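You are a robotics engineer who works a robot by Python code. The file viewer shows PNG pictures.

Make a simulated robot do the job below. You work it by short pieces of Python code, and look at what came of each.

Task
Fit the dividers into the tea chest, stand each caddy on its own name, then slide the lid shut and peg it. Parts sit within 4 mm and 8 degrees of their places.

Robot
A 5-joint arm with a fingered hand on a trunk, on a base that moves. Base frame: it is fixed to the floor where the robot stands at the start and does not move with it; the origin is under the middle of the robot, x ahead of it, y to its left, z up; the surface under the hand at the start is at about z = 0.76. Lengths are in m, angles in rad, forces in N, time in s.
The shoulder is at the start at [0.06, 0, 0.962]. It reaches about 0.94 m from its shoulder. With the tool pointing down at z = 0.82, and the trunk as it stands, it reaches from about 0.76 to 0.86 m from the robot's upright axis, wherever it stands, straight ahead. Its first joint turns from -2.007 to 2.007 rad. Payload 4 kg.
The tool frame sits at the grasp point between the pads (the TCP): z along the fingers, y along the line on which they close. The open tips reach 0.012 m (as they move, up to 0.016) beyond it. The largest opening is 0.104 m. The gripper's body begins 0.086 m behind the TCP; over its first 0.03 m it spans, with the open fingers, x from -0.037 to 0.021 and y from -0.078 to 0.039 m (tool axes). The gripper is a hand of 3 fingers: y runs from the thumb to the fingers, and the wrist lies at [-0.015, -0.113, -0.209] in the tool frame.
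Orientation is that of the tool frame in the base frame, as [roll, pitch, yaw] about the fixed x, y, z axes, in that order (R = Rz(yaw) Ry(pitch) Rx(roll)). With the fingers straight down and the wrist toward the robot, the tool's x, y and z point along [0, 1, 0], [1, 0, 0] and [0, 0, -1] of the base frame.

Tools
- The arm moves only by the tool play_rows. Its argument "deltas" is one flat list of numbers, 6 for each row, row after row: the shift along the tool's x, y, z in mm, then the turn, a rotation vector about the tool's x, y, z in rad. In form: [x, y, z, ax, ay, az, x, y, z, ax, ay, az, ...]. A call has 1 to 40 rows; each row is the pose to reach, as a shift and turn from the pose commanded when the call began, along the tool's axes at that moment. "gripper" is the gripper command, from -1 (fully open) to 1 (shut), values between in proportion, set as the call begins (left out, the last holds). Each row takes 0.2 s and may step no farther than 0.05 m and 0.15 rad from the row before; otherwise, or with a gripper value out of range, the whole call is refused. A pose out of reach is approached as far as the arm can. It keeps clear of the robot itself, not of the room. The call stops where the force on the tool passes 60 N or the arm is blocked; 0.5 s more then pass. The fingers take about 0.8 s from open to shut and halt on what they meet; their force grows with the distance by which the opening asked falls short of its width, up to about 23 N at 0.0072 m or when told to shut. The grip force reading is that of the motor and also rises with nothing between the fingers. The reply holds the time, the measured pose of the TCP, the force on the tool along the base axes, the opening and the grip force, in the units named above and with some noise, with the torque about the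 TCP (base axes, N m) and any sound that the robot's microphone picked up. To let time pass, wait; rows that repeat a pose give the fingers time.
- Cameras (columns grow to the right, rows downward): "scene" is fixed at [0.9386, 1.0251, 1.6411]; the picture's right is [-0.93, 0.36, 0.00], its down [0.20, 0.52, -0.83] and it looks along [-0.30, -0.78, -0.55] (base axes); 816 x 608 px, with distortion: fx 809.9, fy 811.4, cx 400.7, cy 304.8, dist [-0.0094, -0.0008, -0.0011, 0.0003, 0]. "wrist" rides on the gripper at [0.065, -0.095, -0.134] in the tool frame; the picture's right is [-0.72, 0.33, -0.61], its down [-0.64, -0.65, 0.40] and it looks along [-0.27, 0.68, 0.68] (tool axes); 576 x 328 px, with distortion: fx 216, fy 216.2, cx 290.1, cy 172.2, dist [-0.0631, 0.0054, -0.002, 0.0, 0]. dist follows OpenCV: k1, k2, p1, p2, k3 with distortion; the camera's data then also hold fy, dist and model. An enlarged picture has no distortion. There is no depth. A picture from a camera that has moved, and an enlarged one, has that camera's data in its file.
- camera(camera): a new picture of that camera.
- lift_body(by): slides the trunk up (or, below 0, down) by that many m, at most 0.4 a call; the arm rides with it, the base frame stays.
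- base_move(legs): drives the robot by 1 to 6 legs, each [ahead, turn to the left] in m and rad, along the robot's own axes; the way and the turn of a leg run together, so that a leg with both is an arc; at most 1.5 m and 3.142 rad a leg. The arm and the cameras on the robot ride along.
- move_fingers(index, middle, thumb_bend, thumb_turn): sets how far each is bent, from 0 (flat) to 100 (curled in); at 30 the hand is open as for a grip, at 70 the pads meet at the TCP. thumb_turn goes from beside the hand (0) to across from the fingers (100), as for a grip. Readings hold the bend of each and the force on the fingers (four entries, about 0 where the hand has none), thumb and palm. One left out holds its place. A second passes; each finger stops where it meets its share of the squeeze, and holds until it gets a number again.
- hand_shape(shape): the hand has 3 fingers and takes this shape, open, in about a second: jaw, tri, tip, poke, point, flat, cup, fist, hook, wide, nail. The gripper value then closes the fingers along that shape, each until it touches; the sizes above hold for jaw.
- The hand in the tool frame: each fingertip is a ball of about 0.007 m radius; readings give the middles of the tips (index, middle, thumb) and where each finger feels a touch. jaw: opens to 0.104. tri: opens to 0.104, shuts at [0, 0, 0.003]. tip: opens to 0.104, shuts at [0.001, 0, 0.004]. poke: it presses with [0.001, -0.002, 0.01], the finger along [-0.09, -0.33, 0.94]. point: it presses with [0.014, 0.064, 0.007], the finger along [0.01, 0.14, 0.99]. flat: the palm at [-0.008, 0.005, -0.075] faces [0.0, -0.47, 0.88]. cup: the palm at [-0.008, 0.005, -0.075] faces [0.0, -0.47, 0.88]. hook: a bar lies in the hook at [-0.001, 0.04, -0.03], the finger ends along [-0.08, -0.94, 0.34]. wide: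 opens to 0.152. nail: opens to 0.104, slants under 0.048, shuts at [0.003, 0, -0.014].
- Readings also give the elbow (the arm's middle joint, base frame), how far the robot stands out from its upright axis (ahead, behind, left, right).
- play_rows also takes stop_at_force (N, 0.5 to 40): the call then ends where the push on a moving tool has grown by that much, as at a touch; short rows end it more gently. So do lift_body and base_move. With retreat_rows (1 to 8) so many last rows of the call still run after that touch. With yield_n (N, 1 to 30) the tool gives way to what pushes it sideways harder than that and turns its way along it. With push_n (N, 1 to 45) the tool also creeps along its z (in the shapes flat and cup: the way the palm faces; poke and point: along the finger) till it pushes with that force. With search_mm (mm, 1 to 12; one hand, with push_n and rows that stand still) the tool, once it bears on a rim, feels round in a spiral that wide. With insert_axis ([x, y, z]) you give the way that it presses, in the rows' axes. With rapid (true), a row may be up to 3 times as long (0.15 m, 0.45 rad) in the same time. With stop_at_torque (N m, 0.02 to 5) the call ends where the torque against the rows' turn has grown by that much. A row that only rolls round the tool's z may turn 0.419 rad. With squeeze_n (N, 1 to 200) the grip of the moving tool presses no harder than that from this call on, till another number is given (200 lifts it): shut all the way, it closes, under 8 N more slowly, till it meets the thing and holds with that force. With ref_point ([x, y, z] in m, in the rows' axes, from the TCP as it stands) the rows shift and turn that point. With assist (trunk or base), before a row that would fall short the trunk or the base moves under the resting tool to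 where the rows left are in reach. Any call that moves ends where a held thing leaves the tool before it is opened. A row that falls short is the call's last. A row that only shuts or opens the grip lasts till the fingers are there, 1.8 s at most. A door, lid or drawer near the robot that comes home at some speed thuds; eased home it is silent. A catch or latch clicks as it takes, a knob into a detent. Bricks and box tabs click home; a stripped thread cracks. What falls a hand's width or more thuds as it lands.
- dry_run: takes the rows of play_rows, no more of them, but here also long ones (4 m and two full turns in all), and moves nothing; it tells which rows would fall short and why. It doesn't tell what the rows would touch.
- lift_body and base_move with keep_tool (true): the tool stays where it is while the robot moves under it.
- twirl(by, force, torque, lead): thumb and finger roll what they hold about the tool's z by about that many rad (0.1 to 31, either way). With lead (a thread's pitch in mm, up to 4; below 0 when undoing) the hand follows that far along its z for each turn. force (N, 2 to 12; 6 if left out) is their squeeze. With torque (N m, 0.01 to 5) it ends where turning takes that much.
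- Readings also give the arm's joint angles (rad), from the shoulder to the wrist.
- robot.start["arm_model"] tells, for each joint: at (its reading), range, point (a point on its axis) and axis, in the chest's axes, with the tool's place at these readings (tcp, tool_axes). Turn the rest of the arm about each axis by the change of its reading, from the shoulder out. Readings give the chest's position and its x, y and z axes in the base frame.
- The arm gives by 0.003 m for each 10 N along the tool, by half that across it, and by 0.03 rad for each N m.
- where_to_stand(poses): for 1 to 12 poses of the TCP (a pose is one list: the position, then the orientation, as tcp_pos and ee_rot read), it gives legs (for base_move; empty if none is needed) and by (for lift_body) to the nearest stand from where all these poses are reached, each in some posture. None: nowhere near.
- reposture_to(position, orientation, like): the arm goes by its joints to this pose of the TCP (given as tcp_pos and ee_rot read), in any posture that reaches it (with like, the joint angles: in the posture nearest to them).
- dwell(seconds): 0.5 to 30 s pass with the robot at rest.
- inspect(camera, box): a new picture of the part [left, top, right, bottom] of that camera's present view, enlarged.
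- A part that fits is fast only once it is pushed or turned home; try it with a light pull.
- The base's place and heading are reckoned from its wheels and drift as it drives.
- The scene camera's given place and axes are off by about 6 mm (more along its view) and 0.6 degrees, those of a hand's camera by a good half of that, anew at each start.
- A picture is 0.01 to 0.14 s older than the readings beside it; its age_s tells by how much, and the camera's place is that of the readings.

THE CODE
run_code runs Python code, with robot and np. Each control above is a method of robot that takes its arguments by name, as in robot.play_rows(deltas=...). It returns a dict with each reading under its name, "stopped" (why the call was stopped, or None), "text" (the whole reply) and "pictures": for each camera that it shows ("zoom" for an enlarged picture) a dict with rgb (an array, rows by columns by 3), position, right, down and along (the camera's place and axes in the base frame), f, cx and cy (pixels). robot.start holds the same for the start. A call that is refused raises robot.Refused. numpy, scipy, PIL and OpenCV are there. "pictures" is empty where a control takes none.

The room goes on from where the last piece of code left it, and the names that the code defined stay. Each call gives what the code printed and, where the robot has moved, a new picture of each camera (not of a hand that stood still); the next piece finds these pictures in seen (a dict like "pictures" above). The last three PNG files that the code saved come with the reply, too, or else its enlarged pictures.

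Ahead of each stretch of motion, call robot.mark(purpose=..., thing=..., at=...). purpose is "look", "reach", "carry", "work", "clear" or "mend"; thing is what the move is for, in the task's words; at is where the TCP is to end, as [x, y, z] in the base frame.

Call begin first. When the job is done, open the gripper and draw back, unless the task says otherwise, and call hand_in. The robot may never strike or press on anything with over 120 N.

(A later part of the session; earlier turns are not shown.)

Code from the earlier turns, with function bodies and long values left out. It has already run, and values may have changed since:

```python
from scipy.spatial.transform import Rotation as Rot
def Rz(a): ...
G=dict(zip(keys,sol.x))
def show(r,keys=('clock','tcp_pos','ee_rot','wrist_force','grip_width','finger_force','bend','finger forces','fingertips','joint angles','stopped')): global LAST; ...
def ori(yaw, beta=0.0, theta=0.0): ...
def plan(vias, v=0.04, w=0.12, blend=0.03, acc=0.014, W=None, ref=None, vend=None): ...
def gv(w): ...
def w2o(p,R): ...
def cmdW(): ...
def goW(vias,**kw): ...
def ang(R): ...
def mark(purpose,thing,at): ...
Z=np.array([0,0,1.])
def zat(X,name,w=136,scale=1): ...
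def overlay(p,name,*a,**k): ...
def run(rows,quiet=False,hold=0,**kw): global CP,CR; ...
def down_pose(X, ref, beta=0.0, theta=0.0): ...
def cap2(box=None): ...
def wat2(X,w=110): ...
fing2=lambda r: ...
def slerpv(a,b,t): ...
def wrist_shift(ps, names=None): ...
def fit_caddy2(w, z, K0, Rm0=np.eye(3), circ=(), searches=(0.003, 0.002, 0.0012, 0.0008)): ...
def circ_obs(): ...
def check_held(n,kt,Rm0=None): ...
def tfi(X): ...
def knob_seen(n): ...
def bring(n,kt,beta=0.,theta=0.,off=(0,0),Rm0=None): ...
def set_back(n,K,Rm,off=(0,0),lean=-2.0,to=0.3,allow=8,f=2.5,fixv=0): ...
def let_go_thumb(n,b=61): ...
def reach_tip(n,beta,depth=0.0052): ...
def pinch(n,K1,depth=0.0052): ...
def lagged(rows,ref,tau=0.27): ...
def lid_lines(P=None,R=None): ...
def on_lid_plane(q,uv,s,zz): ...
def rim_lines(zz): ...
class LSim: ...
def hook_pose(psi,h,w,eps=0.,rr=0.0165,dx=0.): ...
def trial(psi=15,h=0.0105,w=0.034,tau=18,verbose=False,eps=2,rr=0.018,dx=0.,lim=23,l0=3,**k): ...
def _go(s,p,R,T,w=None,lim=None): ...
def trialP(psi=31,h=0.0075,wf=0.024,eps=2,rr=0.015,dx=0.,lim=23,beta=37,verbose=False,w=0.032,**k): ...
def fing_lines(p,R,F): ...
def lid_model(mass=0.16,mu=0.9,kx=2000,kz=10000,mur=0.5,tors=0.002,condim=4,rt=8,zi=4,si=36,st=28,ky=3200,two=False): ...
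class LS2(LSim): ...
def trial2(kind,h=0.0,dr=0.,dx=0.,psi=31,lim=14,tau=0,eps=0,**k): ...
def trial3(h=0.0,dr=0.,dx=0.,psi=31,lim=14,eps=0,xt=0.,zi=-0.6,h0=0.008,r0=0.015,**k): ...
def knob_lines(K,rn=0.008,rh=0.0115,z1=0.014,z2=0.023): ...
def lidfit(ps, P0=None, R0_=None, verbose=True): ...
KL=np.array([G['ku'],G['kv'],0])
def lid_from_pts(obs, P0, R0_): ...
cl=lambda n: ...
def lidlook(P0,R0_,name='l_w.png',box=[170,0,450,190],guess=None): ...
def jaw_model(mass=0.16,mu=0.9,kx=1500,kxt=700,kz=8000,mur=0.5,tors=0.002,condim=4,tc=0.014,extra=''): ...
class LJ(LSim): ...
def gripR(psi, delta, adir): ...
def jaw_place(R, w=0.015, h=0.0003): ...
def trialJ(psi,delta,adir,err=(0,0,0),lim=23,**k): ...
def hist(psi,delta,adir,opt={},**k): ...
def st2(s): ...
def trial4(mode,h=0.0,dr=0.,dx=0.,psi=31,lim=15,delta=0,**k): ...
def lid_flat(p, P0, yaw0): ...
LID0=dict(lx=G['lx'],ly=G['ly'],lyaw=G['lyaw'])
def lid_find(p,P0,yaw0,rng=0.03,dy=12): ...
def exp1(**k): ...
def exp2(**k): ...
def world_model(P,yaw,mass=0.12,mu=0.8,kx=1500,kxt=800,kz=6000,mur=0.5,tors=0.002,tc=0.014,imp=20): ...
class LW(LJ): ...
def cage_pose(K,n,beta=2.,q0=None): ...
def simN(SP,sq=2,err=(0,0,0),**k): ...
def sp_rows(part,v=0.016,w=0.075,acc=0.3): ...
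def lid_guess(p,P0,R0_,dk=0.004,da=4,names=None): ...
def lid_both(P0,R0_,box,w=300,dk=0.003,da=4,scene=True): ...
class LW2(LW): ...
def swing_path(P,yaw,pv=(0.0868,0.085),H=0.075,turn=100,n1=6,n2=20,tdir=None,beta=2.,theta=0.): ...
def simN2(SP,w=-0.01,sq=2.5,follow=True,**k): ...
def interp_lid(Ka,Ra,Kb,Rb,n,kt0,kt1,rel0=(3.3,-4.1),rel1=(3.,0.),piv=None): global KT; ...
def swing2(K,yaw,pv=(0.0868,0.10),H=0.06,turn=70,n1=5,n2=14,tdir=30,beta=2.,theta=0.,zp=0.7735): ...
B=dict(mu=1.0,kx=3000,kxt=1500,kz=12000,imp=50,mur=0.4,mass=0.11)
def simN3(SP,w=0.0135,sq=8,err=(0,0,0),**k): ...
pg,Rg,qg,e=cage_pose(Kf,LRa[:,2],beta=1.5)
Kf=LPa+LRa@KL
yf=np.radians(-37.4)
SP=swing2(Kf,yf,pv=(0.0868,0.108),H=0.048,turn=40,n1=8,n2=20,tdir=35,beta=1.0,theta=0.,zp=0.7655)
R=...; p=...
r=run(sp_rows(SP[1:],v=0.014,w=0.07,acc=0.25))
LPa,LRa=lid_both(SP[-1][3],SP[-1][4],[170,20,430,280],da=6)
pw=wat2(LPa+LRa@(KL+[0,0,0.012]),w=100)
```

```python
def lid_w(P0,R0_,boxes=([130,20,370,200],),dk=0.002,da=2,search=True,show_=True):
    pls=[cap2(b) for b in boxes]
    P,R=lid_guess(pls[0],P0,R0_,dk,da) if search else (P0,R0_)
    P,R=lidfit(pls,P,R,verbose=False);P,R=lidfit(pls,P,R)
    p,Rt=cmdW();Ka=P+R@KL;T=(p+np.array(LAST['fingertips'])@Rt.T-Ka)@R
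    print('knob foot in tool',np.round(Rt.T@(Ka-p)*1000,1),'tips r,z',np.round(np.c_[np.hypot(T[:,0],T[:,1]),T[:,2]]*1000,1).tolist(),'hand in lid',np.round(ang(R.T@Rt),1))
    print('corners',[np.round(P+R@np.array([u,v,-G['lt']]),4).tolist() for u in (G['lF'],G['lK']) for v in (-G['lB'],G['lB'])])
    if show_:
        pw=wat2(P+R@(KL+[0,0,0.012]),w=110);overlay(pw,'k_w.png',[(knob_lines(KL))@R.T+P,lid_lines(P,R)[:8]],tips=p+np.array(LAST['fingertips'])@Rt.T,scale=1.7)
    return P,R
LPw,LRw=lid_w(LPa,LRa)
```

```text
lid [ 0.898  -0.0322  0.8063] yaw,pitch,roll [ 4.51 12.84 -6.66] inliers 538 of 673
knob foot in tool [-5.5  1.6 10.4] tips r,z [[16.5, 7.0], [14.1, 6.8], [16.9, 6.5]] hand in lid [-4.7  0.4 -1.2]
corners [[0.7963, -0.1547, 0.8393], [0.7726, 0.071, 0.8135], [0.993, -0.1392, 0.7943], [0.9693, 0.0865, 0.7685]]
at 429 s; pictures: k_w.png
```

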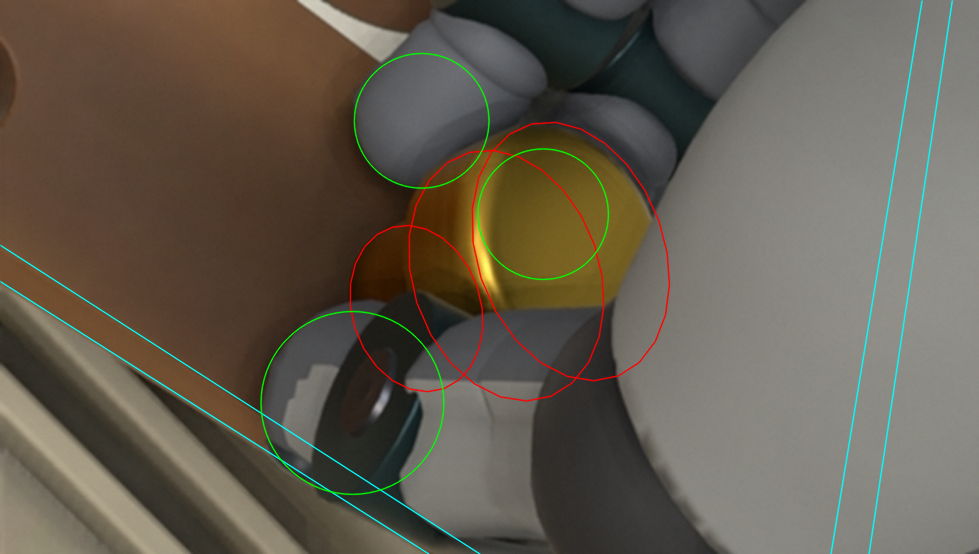

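```python
def simC(x0,sq=20,beta=0.5,rel=-4,w=-0.01,**k):
    P=np.array([LID0['lx'],LID0['ly'],G['lz']]);yaw=LID0['lyaw'];K=P+Rz(yaw)@KL;R=ori(yaw+np.radians(rel),np.radians(beta),0);p=K-R@np.array([x0,0.0012,0.0108])
    s=LW2(P,yaw,p,R,0.02,**{**B,**k});s.follow=True;s.go(p,R,0.8,w=w,lim=3);s.go(p+[0,0,0.003],R,0.3);s.go(s.p,R,1.0,lim=sq)
    def st():
        Pl,Rl=s.lid();return 'x%5.1f rel %s'%(s.kx(),np.round(ang(Rl.T@s.R)).astype(int))
    a=st();s.go(p+[0,0,0.12],R,2);b=st();s.go(s.p,R,6);c=st();s.go(s.p,R,12);return a+' | '+b+' | '+c+' | '+st()
for k in [{},dict(imp=10),dict(mu=0.8,imp=10),dict(kx=1500,kxt=800,kz=6000),dict(mass=0.16,imp=10)]:
    print(k)
    for x0 in (-0.0055,-0.0025,0.0):
        for sq in (12,22): print('  ',x0,sq,simC(x0,sq,**k))
```

```text
{}
   -0.0055 12 x -5.6 rel [-4  0  0] | x -6.1 rel [ 1 -4  4] | x -7.6 rel [ 5 -8  8] | x-10.7 rel [  7 -13  15]
   -0.0055 22 x -5.8 rel [-4  0  0] | x -5.8 rel [ 7 -5  3] | x -5.6 rel [ 32 -11   3] | x -6.6 rel [ 53 -28   3]
   -0.0025 12 x -2.5 rel [-4  0  0] | x -2.9 rel [ 0 -4  4] | x -3.3 rel [ 3 -5  7] | x -3.6 rel [ 5 -7  7]
   -0.0025 22 x -2.5 rel [-4  0  0] | x -2.5 rel [ 5 -5  3] | x -1.6 rel [25 -7  4] | x -2.4 rel [33 -6  1]
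   0.0 12 x  0.3 rel [-4  0  0] | x  0.1 rel [ 0 -3  4] | x  0.2 rel [ 5 -5  6] | x  0.7 rel [ 8 -5  5]
   0.0 22 x  1.4 rel [-4  0  0] | x  1.1 rel [ 2 -3  3] | x  0.8 rel [ 1 -3  3] | x  0.4 rel [-2 -1  3]
{'imp': 10}
   -0.0055 12 x -5.5 rel [-4  0  0] | x -8.0 rel [ 3 -8  8] | x-15.1 rel [ 12 -22  21] | x-21.2 rel [ 17 -30  16]
   -0.0055 22 x -5.6 rel [-4 -1  0] | x -5.4 rel [ 36 -12   2] | x-13.7 rel [ 46 -34  15] | x-21.2 rel [ 44 -34   8]
   -0.0025 12 x -2.3 rel [-4  0  0] | x -2.8 rel [ 3 -5  5] | x -2.5 rel [ 8 -7  6] | x -0.1 rel [15 -3  3]
   -0.0025 22 x -2.1 rel [-4 -1  0] | x -1.4 rel [26 -6  2] | x -4.1 rel [29 -4  1] | x -4.6 rel [28 -4  1]
   0.0 12 x  0.4 rel [-4  0  0] | x  0.5 rel [ 7 -5  5] | x  1.4 rel [ 6 -3  4] | x  3.2 rel [-2 -2  5]
   0.0 22 x  1.2 rel [-4 -1  0] | x  0.7 rel [ 2 -2  3] | x -0.4 rel [-3  0  3] | x -2.8 rel [-3  5  4]
{'mu': 0.8, 'imp': 10}
   -0.0055 12 x -5.7 rel [-4  0  0] | x -8.2 rel [ 3 -8  8] | x-15.7 rel [ 13 -26  22] | x-21.3 rel [ 15 -30  16]
   -0.0055 22 x -5.9 rel [-4 -1  0] | x -6.5 rel [ 29 -11   2] | x-14.9 rel [ 35 -32  17] | x-21.7 rel [ 32 -32  10]
   -0.0025 12 x -2.3 rel [-4  0  0] | x -2.9 rel [ 3 -5  5] | x -2.7 rel [ 8 -7  6] | x -0.2 rel [15 -4  3]
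   -0.0025 22 x -2.2 rel [-4 -1  0] | x -1.5 rel [25 -6  2] | x -4.1 rel [28 -3  1] | x -4.6 rel [28 -4  1]
   0.0 12 x  0.6 rel [-4  0  0] | x  0.7 rel [ 7 -4  5] | x  1.5 rel [ 5 -3  4] | x  3.3 rel [-3 -2  5]
   0.0 22 x  1.3 rel [-4 -1  0] | x  0.7 rel [-3 -2  3] | x -0.3 rel [-8  0  4] | x -2.5 rel [-8  6  4]
{'kx': 1500, 'kxt': 800, 'kz': 6000}
   -0.0055 12 x -5.6 rel [-4  0  0] | x -6.1 rel [ 4 -6  5] | x -6.7 rel [ 19 -13   9] | x -4.6 rel [ 51 -27   5]
   -0.0055 22 x -5.9 rel [-4  0  0] | x -5.8 rel [12 -7  4] | x -3.3 rel [ 58 -16  -1] | x -5.9 rel [ 57 -30   2]
   -0.0025 12 x -2.5 rel [-4  0  0] | x -2.9 rel [ 3 -5  5] | x -2.9 rel [13 -8  8] | x -1.8 rel [ 32 -13   6]
   -0.0025 22 x -2.5 rel [-4  0  0] | x -2.3 rel [10 -6  5] | x -0.4 rel [ 46 -10   2] | x -2.8 rel [43 -9 -1]
   0.0 12 x  1.3 rel [-4  0  0] | x  1.0 rel [ 4 -4  4] | x  0.7 rel [ 4 -4  5] | x  0.5 rel [ 2 -3  5]
   0.0 22 x  1.5 rel [-4  0  0] | x  1.0 rel [-3 -3  3] | x  0.3 rel [-7 -3  4] | x -0.5 rel [-14  -2   3]
{'mass': 0.16, 'imp': 10}
   -0.0055 12 x -5.5 rel [-4  0  0] | x -8.4 rel [  5 -10  12] | x-14.9 rel [ 11 -23  26] | x-20.8 rel [ 13 -29  17]
   -0.0055 22 x -5.6 rel [-4  0  0] | x -6.5 rel [ 27 -15   6] | x -9.4 rel [ 49 -34   7] | x-20.5 rel [ 44 -34   8]
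   -0.0025 12 x -2.3 rel [-4  0  0] | x -3.4 rel [ 3 -7  8] | x -4.3 rel [  5 -11  12] | x -9.4 rel [  7 -20  24]
   -0.0025 22 x -2.2 rel [-4  0  0] | x -1.5 rel [24 -8  4] | x -3.8 rel [30 -6  1] | x -5.0 rel [ 31 -12   1]
   0.0 12 x  0.4 rel [-4  0  0] | x  0.1 rel [ 6 -6  7] | x  1.1 rel [ 6 -5  6] | x  2.8 rel [-1 -3  7]
   0.0 22 x  1.1 rel [-4 -1  0] | x  0.6 rel [ 3 -4  4] | x -0.3 rel [-1 -1  4] | x -2.2 rel [-6  2  4]
at 429 s; pictures: none, as the robot has not moved
```

```python
piv=np.array([G['lK'],0.11,-G['lt']]);pw_=LPw+LRw@piv;print(pw_)
Rb=Rot.from_rotvec(np.radians(0.7)*np.cross(Z,[0.7,0.7,0])).as_matrix()@Rz(np.radians(-8.5));Kb=np.r_[(pw_-Rb@(piv-KL))[:2],0.7872]
DP=interp_lid(LPw+LRw@KL,LRw,Kb,Rb,12,[-0.0055,0.0016,0.0104],[-0.0055,0.0016,0.0110],rel0=(0.4,-1.2),rel1=(1.,0.),piv=piv)
print(cmdW()[0],ang(cmdW()[1]));[print(np.round(p,4),np.round(ang(R),1),np.round(ang(Rl.T@R),1)) for p,R,q,_,Rl,e in DP[::3]+DP[-1:]]
mark('carry','lid',DP[-1][0])
r=run(sp_rows(DP,v=0.014,w=0.075,acc=0.2));fing2(r)
LPw,LRw=lid_w(DP[-1][3],DP[-1][4],da=4)
ps=zat(LPw,'k_s.png',w=300);overlay(ps,'k_s.png',[lid_lines(LPw,LRw)],scale=1.5)
```

```text
[0.9697 0.0824 0.769 ]
[ 0.8087 -0.0821  0.8432] [ 1.6509 12.8241 -8.7323]
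[ 0.8042 -0.0794  0.8397] [-0.  11.7 -8.3] [-5.1  0.4 -1.2]
[ 0.7914 -0.0707  0.8289] [-4.6  8.5 -6.8] [-5.8  0.5 -1.1]
[ 0.7799 -0.061   0.8176] [-8.9  5.6 -4.8] [-6.3  0.6 -0.8]
[ 0.7697 -0.0503  0.806 ] [-12.7   3.   -2.4] [-6.6  0.8 -0.4]
[ 0.7637 -0.0427  0.7982] [-15.1   1.3  -0.6] [-6.6  1.  -0. ]
clock: 431.2; wrist_force: [0.1, -0.5, -0.2]; grip_width: 0.0159; finger_force: 2.7; stopped: None
   at [ 0.7626 -0.0427  0.7982] [-15.1469   1.4091  -0.7448]
bend [66.0, 65.0, 65.0, 100.0] forces [0.0, 2.5, 0.0, 0.0, 1.6, 0.1] tips [[5.8, 13.5, 3.0], [-11.4, 13.7, 3.4], [-0.2, -14.4, 3.9]] wrist [0.1, -0.5, -0.2] touch [None, [-8.2, 12.0, 4.5], [-1.4, -9.9, -2.2]]
lid [ 0.8687 -0.017   0.785 ] yaw,pitch,roll [-10.28   1.09  -1.22] inliers 551 of 672
knob foot in tool [-5.7  1.7 10.3] tips r,z [[16.5, 7.3], [13.4, 6.7], [16.9, 6.5]] hand in lid [-4.8  0.4  0.7]
corners [[0.7346, -0.1088, 0.7838], [0.7752, 0.1159, 0.779], [0.9337, -0.1449, 0.78], [0.9743, 0.0798, 0.7751]]
at 431 s; pictures: scene, wrist, k_w.png, k_s.png
```

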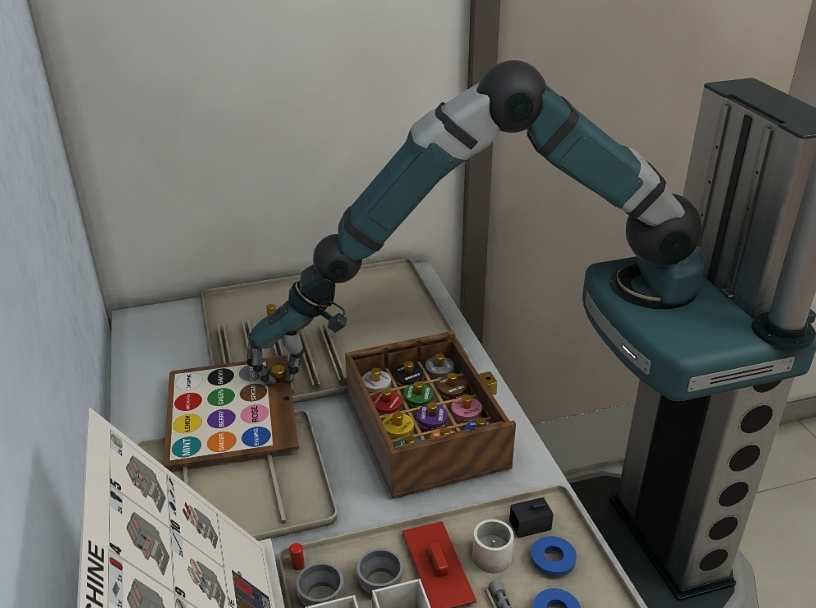

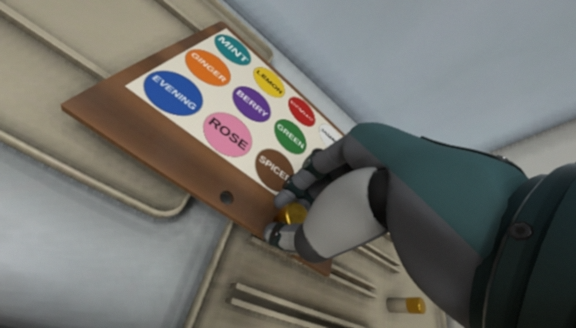

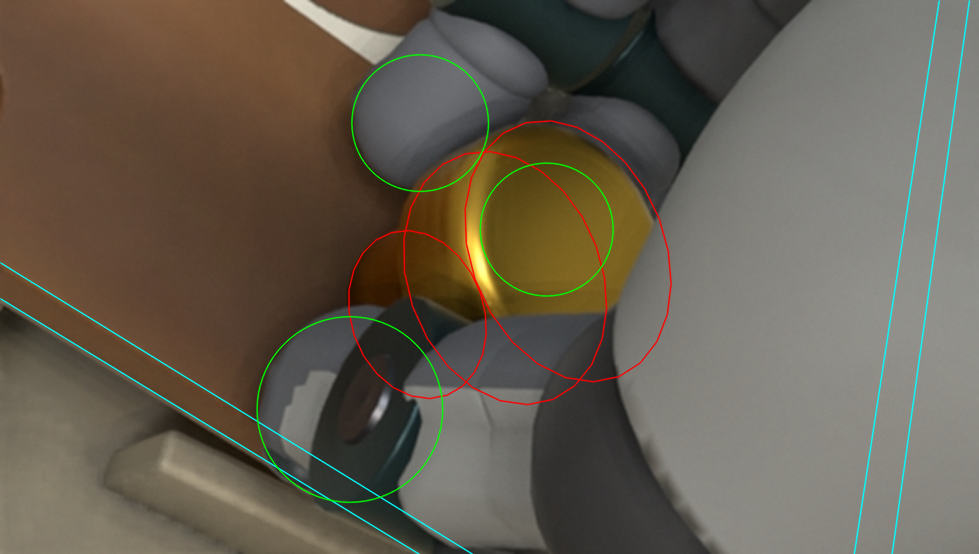

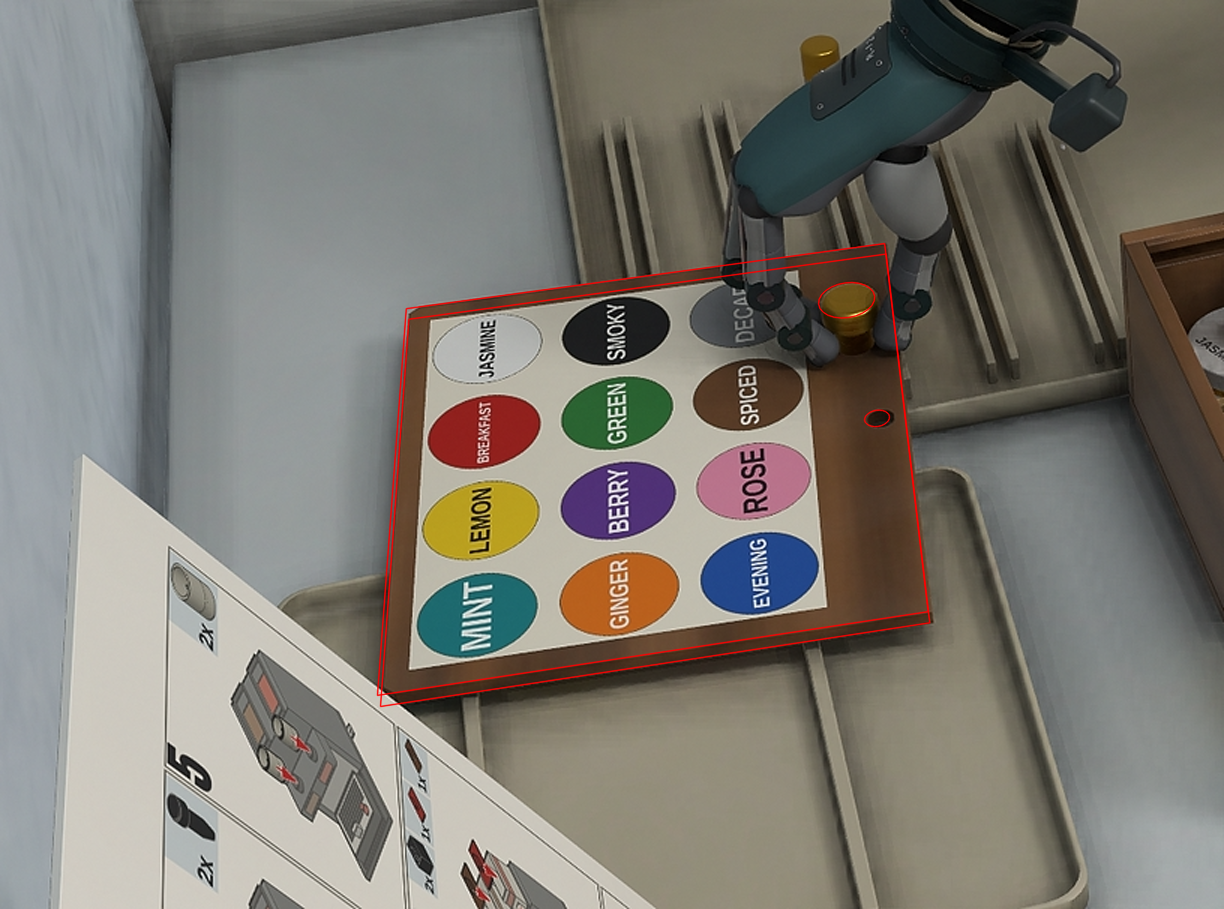

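```python
Kf=LPw+LRw@KL;KT=np.array([-0.0005,0.0012,0.0104])
pg,Rg,qg,e=cage_pose(Kf-[0,0,0.0008],Z*0.5+LRw[:,2]*0.5,beta=0.5);print(Kf,cmdW()[0],pg,ang(Rg))
mark('reach','lid',pg)
p,R=cmdW()
r=run([w2o(p,R)]+plan([w2o(pg,Rg)],v=0.004,acc=0.003),gripper=gv(0.024),squeeze_n=12);fing2(r)
LPw,LRw=lid_w(LPw,LRw)
```

```text
[ 0.7636 -0.0487  0.7879] [ 0.7637 -0.0427  0.7982] [ 0.7628 -0.0478  0.7975] [-15.516    0.9868  -0.6595]
clock: 432.7; wrist_force: [1.0, 0.3, -1.1]; grip_width: 0.022; finger_force: 0.1; stopped: None
   at [ 0.7619 -0.0478  0.7985] [-15.4907   0.8934  -0.6875]
bend [64.0, 61.0, 62.0, 100.0] forces [0.4, 0.1, 0.0, 0.0, 0.1, 0.1] tips [[6.1, 15.9, 2.8], [-10.7, 19.3, 4.2], [0.3, -17.9, 3.3]] wrist [1.0, 0.3, -1.1] touch [[1.9, 11.0, 2.0], None, None]
lid [ 0.8671 -0.0182  0.7823] yaw,pitch,roll [-8.95  0.16  0.03] inliers 547 of 681
knob foot in tool [-4.2  1.4 15. ] tips r,z [[18.0, 11.9], [19.1, 10.6], [19.7, 12.0]] hand in lid [-6.6  0.8 -0.7]
corners [[0.7352, -0.113, 0.7768], [0.7707, 0.1126, 0.7769], [0.9351, -0.1444, 0.7762], [0.9706, 0.0812, 0.7763]]
at 433 s; pictures: scene, wrist, k_w.png
```

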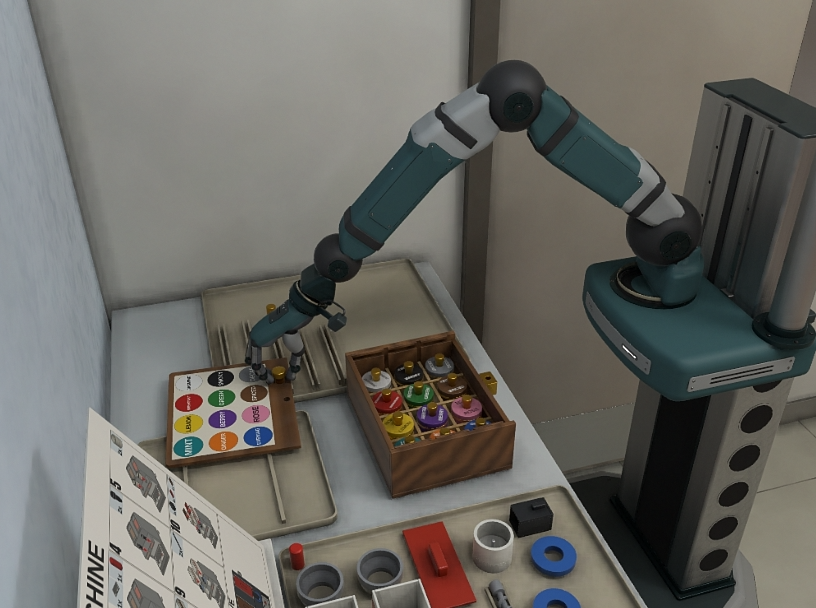

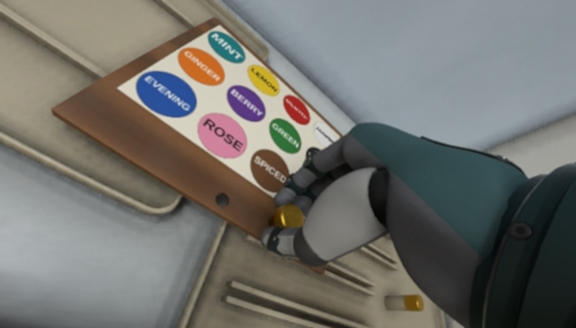

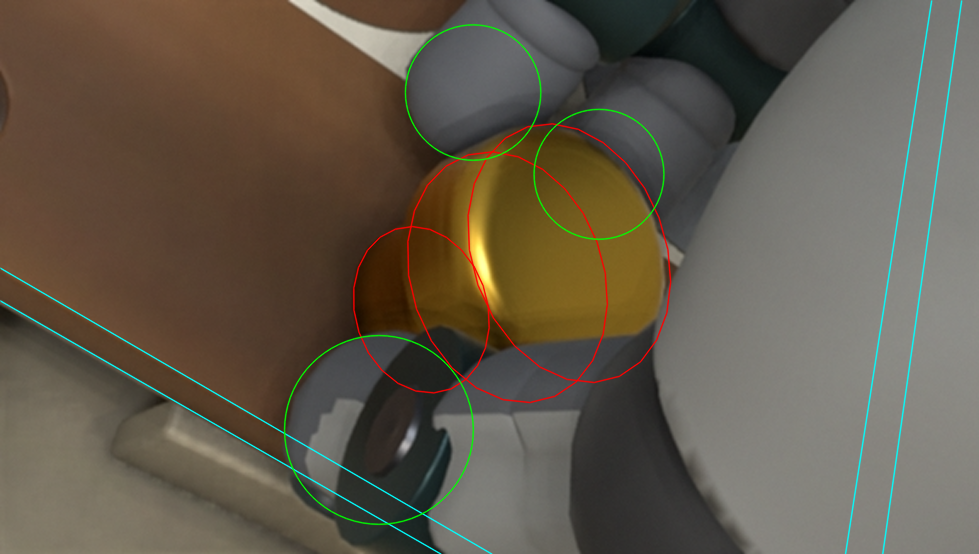

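```python
import inspect as _i
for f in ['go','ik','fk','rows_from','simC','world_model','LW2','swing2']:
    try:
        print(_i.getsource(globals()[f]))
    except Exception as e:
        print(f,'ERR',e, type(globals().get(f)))
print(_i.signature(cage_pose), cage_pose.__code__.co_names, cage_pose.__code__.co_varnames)
print(KT,KL,LPw,LRw)
print({k:(round(v,4) if isinstance(v,float) else v) for k,v in G.items()})
p=robot.camera(camera='scene')['pictures']['scene']
from PIL import Image
Image.fromarray(p['rgb']).save('s_now.png')
p=robot.camera(camera='wrist')['pictures']['wrist']
Image.fromarray(p['rgb']).resize((1152,656)).save('w_now.png')
```

```text
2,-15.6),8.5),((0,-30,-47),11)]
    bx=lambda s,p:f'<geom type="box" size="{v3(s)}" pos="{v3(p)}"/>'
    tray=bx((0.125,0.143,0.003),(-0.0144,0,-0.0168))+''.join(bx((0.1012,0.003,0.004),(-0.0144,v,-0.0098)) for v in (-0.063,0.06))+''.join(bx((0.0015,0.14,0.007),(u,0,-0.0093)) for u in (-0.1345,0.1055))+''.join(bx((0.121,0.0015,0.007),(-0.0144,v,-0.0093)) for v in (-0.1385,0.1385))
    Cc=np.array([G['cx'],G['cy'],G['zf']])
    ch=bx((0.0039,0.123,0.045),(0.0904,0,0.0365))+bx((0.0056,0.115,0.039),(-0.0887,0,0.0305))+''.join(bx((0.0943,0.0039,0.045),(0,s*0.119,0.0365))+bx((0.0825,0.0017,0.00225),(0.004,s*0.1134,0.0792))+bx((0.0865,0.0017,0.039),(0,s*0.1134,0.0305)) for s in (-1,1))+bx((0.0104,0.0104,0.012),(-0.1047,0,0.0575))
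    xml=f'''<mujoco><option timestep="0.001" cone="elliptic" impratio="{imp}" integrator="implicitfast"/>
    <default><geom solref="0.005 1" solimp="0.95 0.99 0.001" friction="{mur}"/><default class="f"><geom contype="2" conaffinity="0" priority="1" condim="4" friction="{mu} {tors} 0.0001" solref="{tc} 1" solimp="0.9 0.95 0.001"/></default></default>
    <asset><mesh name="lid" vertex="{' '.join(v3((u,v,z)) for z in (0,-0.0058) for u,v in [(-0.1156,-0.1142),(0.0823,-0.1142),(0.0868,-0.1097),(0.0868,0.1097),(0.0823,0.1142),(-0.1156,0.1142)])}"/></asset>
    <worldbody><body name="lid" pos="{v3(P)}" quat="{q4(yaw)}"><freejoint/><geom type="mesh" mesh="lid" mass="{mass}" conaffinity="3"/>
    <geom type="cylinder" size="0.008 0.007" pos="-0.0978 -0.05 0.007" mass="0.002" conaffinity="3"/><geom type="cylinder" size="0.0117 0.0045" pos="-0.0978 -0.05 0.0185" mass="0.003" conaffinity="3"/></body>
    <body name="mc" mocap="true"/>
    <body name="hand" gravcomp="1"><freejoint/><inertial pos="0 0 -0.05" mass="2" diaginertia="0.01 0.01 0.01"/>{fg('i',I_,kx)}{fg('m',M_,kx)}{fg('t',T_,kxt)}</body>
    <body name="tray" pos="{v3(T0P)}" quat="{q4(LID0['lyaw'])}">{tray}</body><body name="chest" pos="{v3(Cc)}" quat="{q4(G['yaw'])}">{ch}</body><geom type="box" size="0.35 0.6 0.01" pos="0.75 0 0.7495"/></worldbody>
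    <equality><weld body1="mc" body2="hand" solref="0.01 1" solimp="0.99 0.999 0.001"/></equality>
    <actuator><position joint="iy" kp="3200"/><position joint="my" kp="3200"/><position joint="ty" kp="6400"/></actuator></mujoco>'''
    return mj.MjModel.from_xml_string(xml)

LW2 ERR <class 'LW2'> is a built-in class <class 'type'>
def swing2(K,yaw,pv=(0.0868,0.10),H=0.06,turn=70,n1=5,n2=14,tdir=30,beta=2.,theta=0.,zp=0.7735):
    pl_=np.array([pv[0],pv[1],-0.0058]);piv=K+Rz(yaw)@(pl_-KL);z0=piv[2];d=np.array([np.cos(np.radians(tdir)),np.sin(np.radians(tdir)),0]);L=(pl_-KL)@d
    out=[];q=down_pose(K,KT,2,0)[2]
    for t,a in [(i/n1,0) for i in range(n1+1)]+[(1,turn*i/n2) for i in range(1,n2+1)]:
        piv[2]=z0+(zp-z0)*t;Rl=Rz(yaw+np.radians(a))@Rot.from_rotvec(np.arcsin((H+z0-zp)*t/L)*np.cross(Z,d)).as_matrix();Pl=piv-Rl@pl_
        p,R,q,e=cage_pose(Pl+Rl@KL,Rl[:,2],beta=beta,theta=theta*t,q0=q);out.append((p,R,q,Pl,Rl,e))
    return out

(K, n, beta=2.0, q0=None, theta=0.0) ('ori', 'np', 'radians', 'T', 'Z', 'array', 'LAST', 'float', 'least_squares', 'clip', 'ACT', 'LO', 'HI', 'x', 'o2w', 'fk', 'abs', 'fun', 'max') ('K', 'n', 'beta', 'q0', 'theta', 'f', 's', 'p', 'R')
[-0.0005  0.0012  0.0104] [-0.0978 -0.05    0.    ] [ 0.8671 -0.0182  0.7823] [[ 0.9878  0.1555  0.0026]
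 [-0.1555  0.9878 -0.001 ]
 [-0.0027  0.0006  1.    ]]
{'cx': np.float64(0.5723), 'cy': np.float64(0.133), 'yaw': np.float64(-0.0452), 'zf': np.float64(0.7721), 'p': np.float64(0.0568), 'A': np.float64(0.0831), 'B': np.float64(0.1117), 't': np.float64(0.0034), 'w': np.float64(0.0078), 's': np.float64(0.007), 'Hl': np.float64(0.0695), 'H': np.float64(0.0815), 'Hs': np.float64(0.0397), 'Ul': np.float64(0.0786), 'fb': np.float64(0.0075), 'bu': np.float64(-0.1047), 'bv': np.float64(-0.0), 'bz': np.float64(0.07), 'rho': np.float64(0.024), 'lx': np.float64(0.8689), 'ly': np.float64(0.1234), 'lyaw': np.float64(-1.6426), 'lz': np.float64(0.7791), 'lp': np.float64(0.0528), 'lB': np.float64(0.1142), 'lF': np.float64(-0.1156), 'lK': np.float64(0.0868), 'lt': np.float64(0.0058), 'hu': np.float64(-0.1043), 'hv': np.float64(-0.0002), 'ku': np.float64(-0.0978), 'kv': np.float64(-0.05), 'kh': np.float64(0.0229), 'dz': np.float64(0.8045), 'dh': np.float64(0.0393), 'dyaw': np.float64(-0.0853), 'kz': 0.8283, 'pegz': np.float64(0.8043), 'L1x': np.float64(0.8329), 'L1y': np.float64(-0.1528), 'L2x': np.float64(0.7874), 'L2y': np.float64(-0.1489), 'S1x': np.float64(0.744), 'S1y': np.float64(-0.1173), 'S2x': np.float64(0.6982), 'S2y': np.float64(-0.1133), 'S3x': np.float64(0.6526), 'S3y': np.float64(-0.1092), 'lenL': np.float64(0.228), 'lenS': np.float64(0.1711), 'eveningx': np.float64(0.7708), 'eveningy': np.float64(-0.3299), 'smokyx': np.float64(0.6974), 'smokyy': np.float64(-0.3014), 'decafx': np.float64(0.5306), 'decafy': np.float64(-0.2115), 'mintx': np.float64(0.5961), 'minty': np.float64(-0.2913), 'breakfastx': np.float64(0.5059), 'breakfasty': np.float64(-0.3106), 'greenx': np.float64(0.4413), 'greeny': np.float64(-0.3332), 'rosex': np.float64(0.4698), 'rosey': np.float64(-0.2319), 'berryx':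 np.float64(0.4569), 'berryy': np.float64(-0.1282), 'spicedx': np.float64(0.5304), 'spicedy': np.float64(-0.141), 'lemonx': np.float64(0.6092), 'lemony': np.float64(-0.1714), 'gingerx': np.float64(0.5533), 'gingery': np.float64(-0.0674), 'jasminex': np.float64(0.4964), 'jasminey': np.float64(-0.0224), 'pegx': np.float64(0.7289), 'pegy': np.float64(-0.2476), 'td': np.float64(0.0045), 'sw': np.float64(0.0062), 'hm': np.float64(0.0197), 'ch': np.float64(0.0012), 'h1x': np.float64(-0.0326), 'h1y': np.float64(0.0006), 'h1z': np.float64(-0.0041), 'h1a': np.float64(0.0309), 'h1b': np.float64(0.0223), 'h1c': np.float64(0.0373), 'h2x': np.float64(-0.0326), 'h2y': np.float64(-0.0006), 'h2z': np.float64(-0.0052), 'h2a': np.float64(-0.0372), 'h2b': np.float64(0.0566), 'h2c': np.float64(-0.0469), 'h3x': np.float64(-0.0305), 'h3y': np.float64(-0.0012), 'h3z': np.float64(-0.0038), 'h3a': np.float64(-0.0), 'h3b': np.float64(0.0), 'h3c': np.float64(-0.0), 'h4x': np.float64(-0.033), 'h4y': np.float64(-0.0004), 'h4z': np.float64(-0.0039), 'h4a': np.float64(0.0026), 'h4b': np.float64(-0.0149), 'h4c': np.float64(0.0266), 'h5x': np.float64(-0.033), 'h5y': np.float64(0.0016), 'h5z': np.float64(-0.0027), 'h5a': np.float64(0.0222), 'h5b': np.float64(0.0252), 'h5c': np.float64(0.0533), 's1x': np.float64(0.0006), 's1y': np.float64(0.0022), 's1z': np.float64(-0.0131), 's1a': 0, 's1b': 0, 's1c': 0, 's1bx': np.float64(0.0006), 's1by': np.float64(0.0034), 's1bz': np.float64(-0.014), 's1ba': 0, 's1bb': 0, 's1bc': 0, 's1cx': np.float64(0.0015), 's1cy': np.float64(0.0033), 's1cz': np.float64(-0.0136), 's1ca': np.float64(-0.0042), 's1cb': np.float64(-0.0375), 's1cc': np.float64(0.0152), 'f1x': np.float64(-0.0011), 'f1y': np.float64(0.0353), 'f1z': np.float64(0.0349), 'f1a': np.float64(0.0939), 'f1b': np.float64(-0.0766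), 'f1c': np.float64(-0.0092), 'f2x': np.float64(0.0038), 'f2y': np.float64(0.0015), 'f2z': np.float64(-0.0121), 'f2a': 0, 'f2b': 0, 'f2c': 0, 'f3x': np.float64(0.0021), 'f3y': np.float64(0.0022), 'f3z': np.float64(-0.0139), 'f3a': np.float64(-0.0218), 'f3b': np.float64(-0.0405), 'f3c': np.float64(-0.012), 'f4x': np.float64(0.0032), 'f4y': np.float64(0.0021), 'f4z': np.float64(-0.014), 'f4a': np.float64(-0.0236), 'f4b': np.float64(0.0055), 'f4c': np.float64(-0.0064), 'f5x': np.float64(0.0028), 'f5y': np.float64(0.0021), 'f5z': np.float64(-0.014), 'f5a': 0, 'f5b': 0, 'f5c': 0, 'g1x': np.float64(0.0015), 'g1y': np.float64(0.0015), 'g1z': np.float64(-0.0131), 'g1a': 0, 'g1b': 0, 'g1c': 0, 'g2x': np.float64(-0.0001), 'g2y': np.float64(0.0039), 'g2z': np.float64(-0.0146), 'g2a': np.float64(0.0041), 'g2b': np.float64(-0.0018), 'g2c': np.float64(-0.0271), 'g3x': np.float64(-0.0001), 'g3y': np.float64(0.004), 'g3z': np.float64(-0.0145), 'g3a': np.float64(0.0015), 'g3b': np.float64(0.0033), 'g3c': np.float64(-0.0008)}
at 433 s; pictures: s_now.png, w_now.png
```

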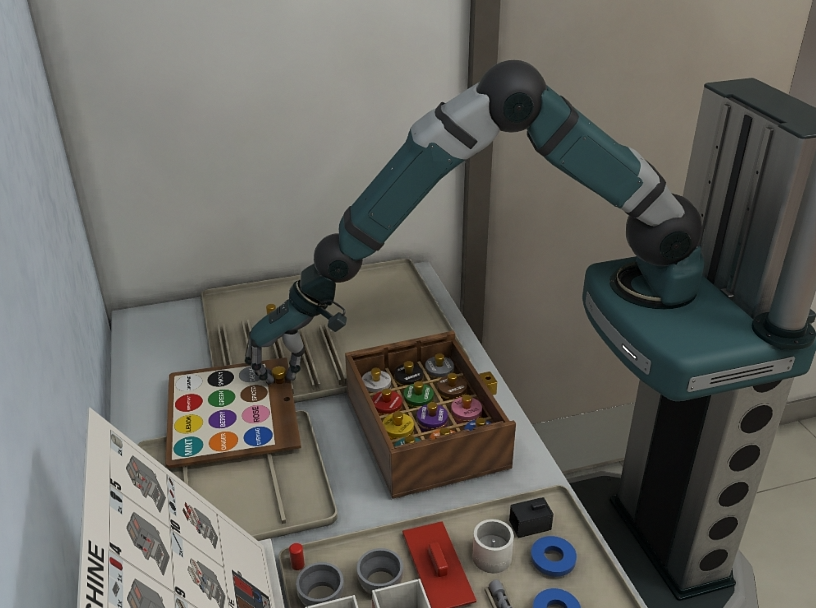

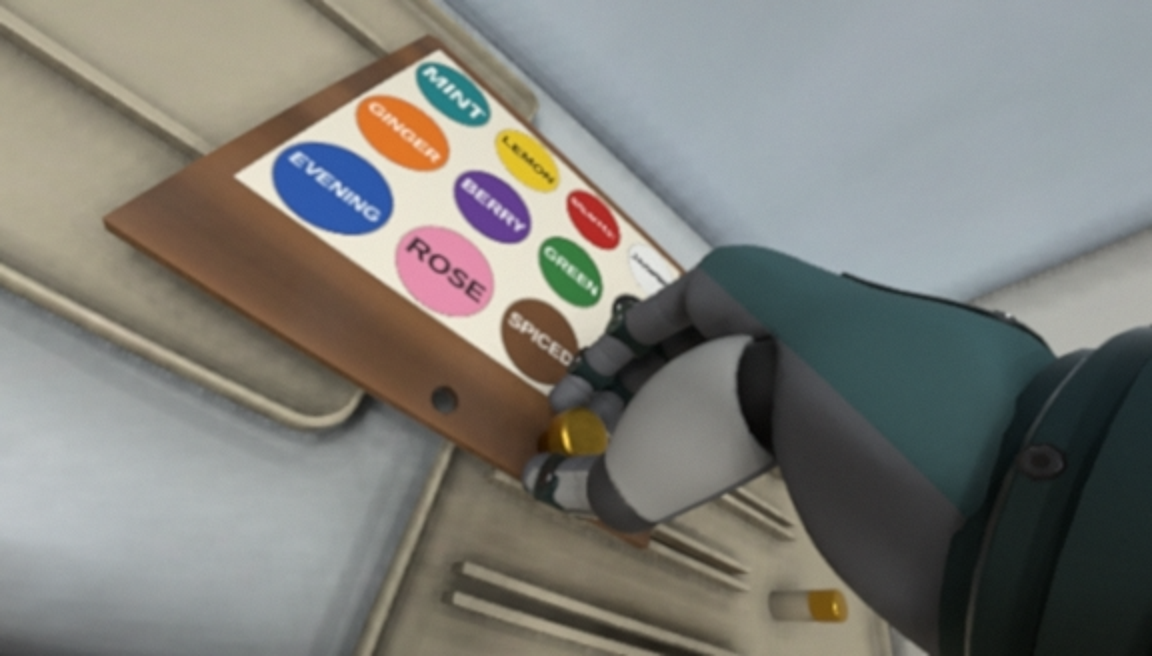

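```python
KT=np.array([-0.0005,0.0012,0.0106])
Kw=LPw+LRw@KL
pb,Rb,qb,eb=cage_pose(Kw,Z,beta=0.5)
print(pb,ang(Rb),eb,cmdW()[0],ang(cmdW()[1]))
mark('reach','lid',pb)
r=goW([(pb,Rb)],gripper=gv(0.029),squeeze_n=12,hold=1,pk=dict(v=0.004,acc=0.003,vend=0.002));fing2(r)
LPw,LRw=lid_w(LPw,LRw)
```

```text
[ 0.7618 -0.0515  0.7931] [-16.8175   0.5      0.    ] 2.220446049250313e-14 [ 0.7628 -0.0478  0.7975] [-15.516    0.9868  -0.6595]
clock: 434.0; wrist_force: [-0.4, 0.1, 2.0]; grip_width: 0.0283; finger_force: 0.1; stopped: None
   at [ 0.7616 -0.0509  0.7945] [-16.7512   0.2058  -0.1146]
bend [59.0, 59.0, 59.0, 100.0] forces [2.1, 0.0, 0.0, 0.0, 0.0, 0.0] tips [[5.5, 20.7, 3.9], [-11.0, 20.8, 4.3], [0.1, -21.9, 2.9]] wrist [-0.4, 0.1, 2.0] touch [[9.7, 21.6, 12.1], None, None]
lid [ 0.8671 -0.0178  0.7818] yaw,pitch,roll [-8.82  0.33  0.11] inliers 590 of 723
knob foot in tool [-0.4  1.3 10.9] tips r,z [[20.3, 6.9], [22.2, 6.5], [23.1, 8.0]] hand in lid [-8.   0.2 -0.1]
corners [[0.7354, -0.113, 0.7765], [0.7704, 0.1127, 0.7769], [0.9354, -0.144, 0.7753], [0.9704, 0.0817, 0.7757]]
at 434 s; pictures: scene, wrist, k_w.png
```

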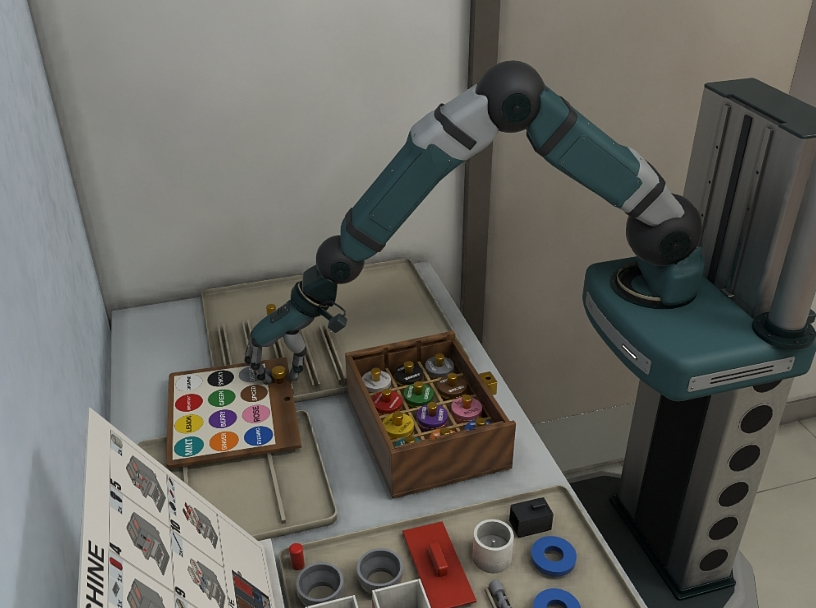

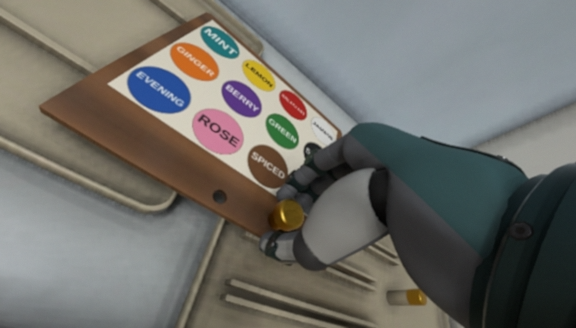

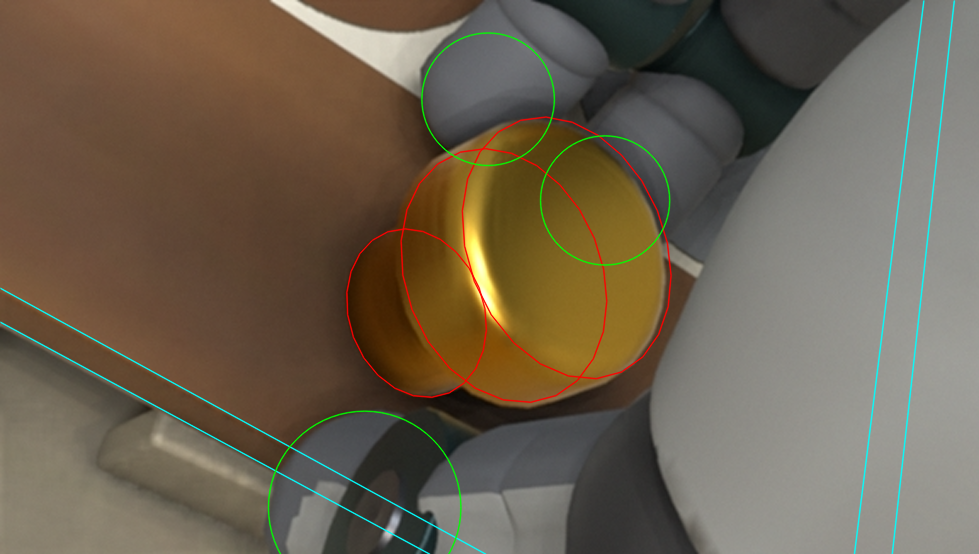

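```python
p0,R0c=cmdW()
r=goW([(p0+[0,0,0.0008],R0c)],gripper=1.0,squeeze_n=14,hold=6,pk=dict(v=0.004,acc=0.003,vend=0.002));fing2(r)
LPw,LRw=lid_w(LPw,LRw)
```

```text
clock: 436.3; wrist_force: [-0.3, 0.1, 1.8]; grip_width: 0.0116; finger_force: 14.4; stopped: None
   at [ 0.7617 -0.0506  0.794 ] [-16.9231   0.2631   0.    ]
    ['mean force: [-0.35, -0.08, 1.01]']
bend [66.0, 70.0, 64.0, 100.0] forces [14.8, 2.5, 0.1, 0.0, 12.5, 0.0] tips [[5.9, 12.3, 3.7], [-11.1, 8.8, 2.7], [-0.5, -15.1, 3.5]] wrist [-0.3, 0.1, 1.8] touch [[6.7, 12.4, 4.7], [-8.9, 8.3, -0.2], [-0.3, -11.0, -2.2]]
lid [ 0.8665 -0.018   0.783 ] yaw,pitch,roll [-8.81  0.26 -0.06] inliers 579 of 730
knob foot in tool [-0.7  0.7 10.5] tips r,z [[13.4, 6.7], [13.2, 7.7], [15.8, 7.0]] hand in lid [-8.   0.2  0.1]
corners [[0.7348, -0.1131, 0.7778], [0.7698, 0.1126, 0.7776], [0.9348, -0.1441, 0.7769], [0.9697, 0.0816, 0.7766]]
at 436 s; pictures: scene, wrist, k_w.png
```

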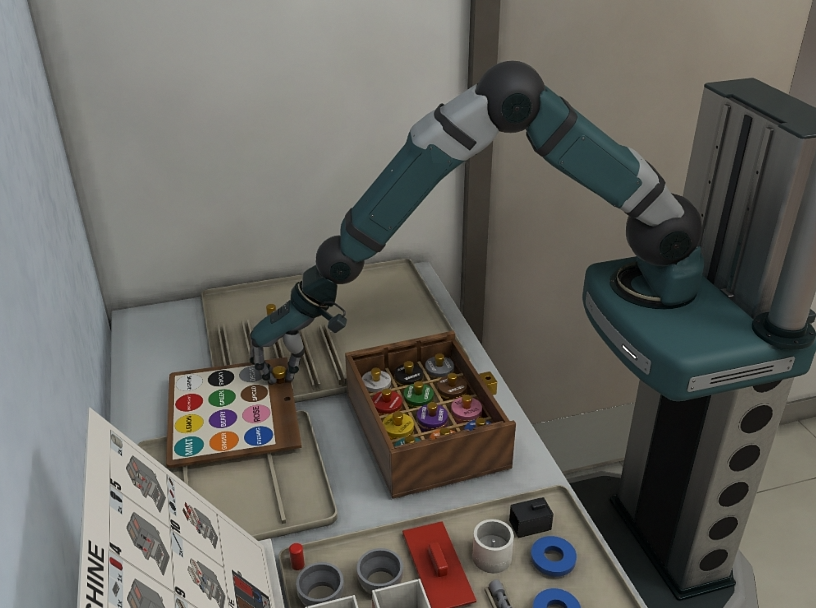

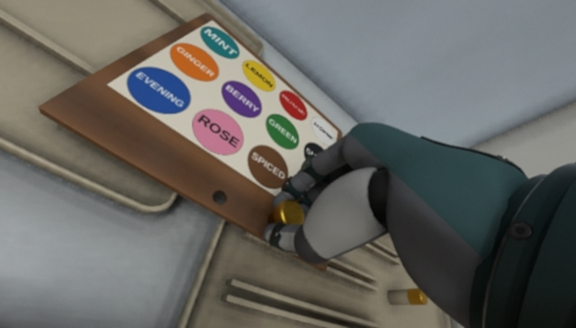

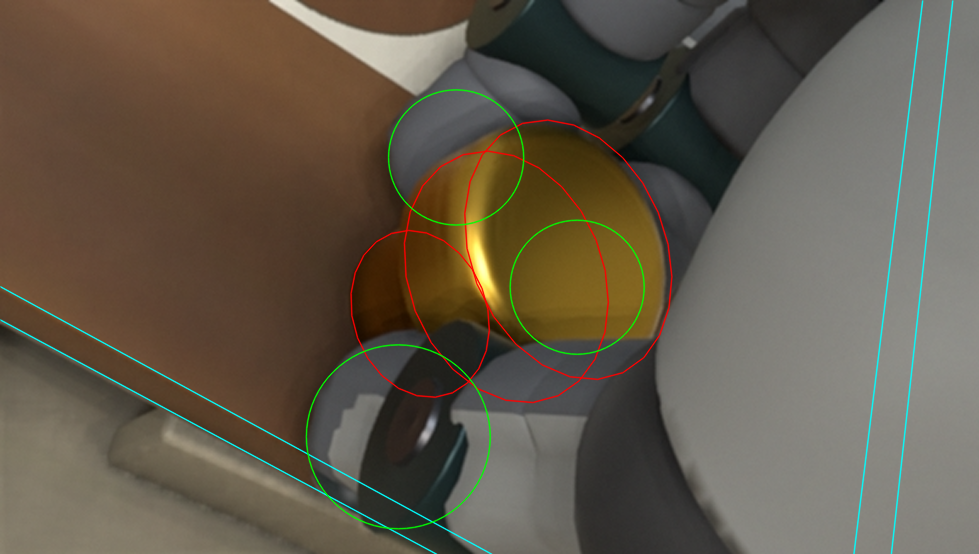

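```python
p0,R0c=cmdW();LP_rest,LR_rest=LPw.copy(),LRw.copy()
Kin=R0c.T@(LPw+LRw@KL-p0);print(Kin)
pa,Ra,qa,ea=down_pose(p0+R0c@Kin+[0,0,0.03],Kin,beta=-1.0,theta=0.)
print(pa,ang(Ra),ea)
mark('carry','lid',[0.296,0.095,0.858])
r=goW([(pa,Ra)],pk=dict(v=0.008,acc=0.003,vend=0.004));fing2(r)
pn,Rn=cmdW()
Rg=Rn@R0c.T@LRw@Rot.from_euler('yx',[4,-2],degrees=True).as_matrix();Pg=pn+Rn@Kin-Rg@KL
LPw,LRw=lid_w(Pg,Rg,dk=0.002,da=3)
```

```text
[-0.0007  0.0007  0.0105]
[ 0.7616 -0.0514  0.8239] [-16.825  -1.      0.   ] 3.3306690738754696e-14
clock: 438.6; wrist_force: [0.6, 1.0, -2.9]; grip_width: 0.0117; finger_force: 14.0; stopped: None
   at [ 0.7619 -0.0517  0.8228] [-16.8658  -0.6642  -0.0573]
bend [65.0, 69.0, 64.0, 100.0] forces [12.9, 7.4, 0.0, 0.1, 18.0, 0.0] tips [[5.4, 12.5, 3.8], [-11.1, 8.8, 2.7], [-0.1, -14.1, 1.8]] wrist [0.6, 1.0, -2.9] touch [[5.3, 12.1, -0.9], [-9.2, 7.1, 8.5], [0.9, -12.1, 1.7]]
lid [ 0.8653 -0.0156  0.8056] yaw,pitch,roll [-7.21  2.38 -4.55] inliers 579 of 746
knob foot in tool [-1.1  0.8 10.4] tips r,z [[12.8, 7.6], [13.1, 7.1], [15.3, 7.9]] hand in lid [-9.6 -2.6  4.9]
corners [[0.7365, -0.1145, 0.8136], [0.7643, 0.1114, 0.7955], [0.9371, -0.1399, 0.8052], [0.9649, 0.0861, 0.7872]]
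at 439 s; pictures: scene, wrist, k_w.png
```

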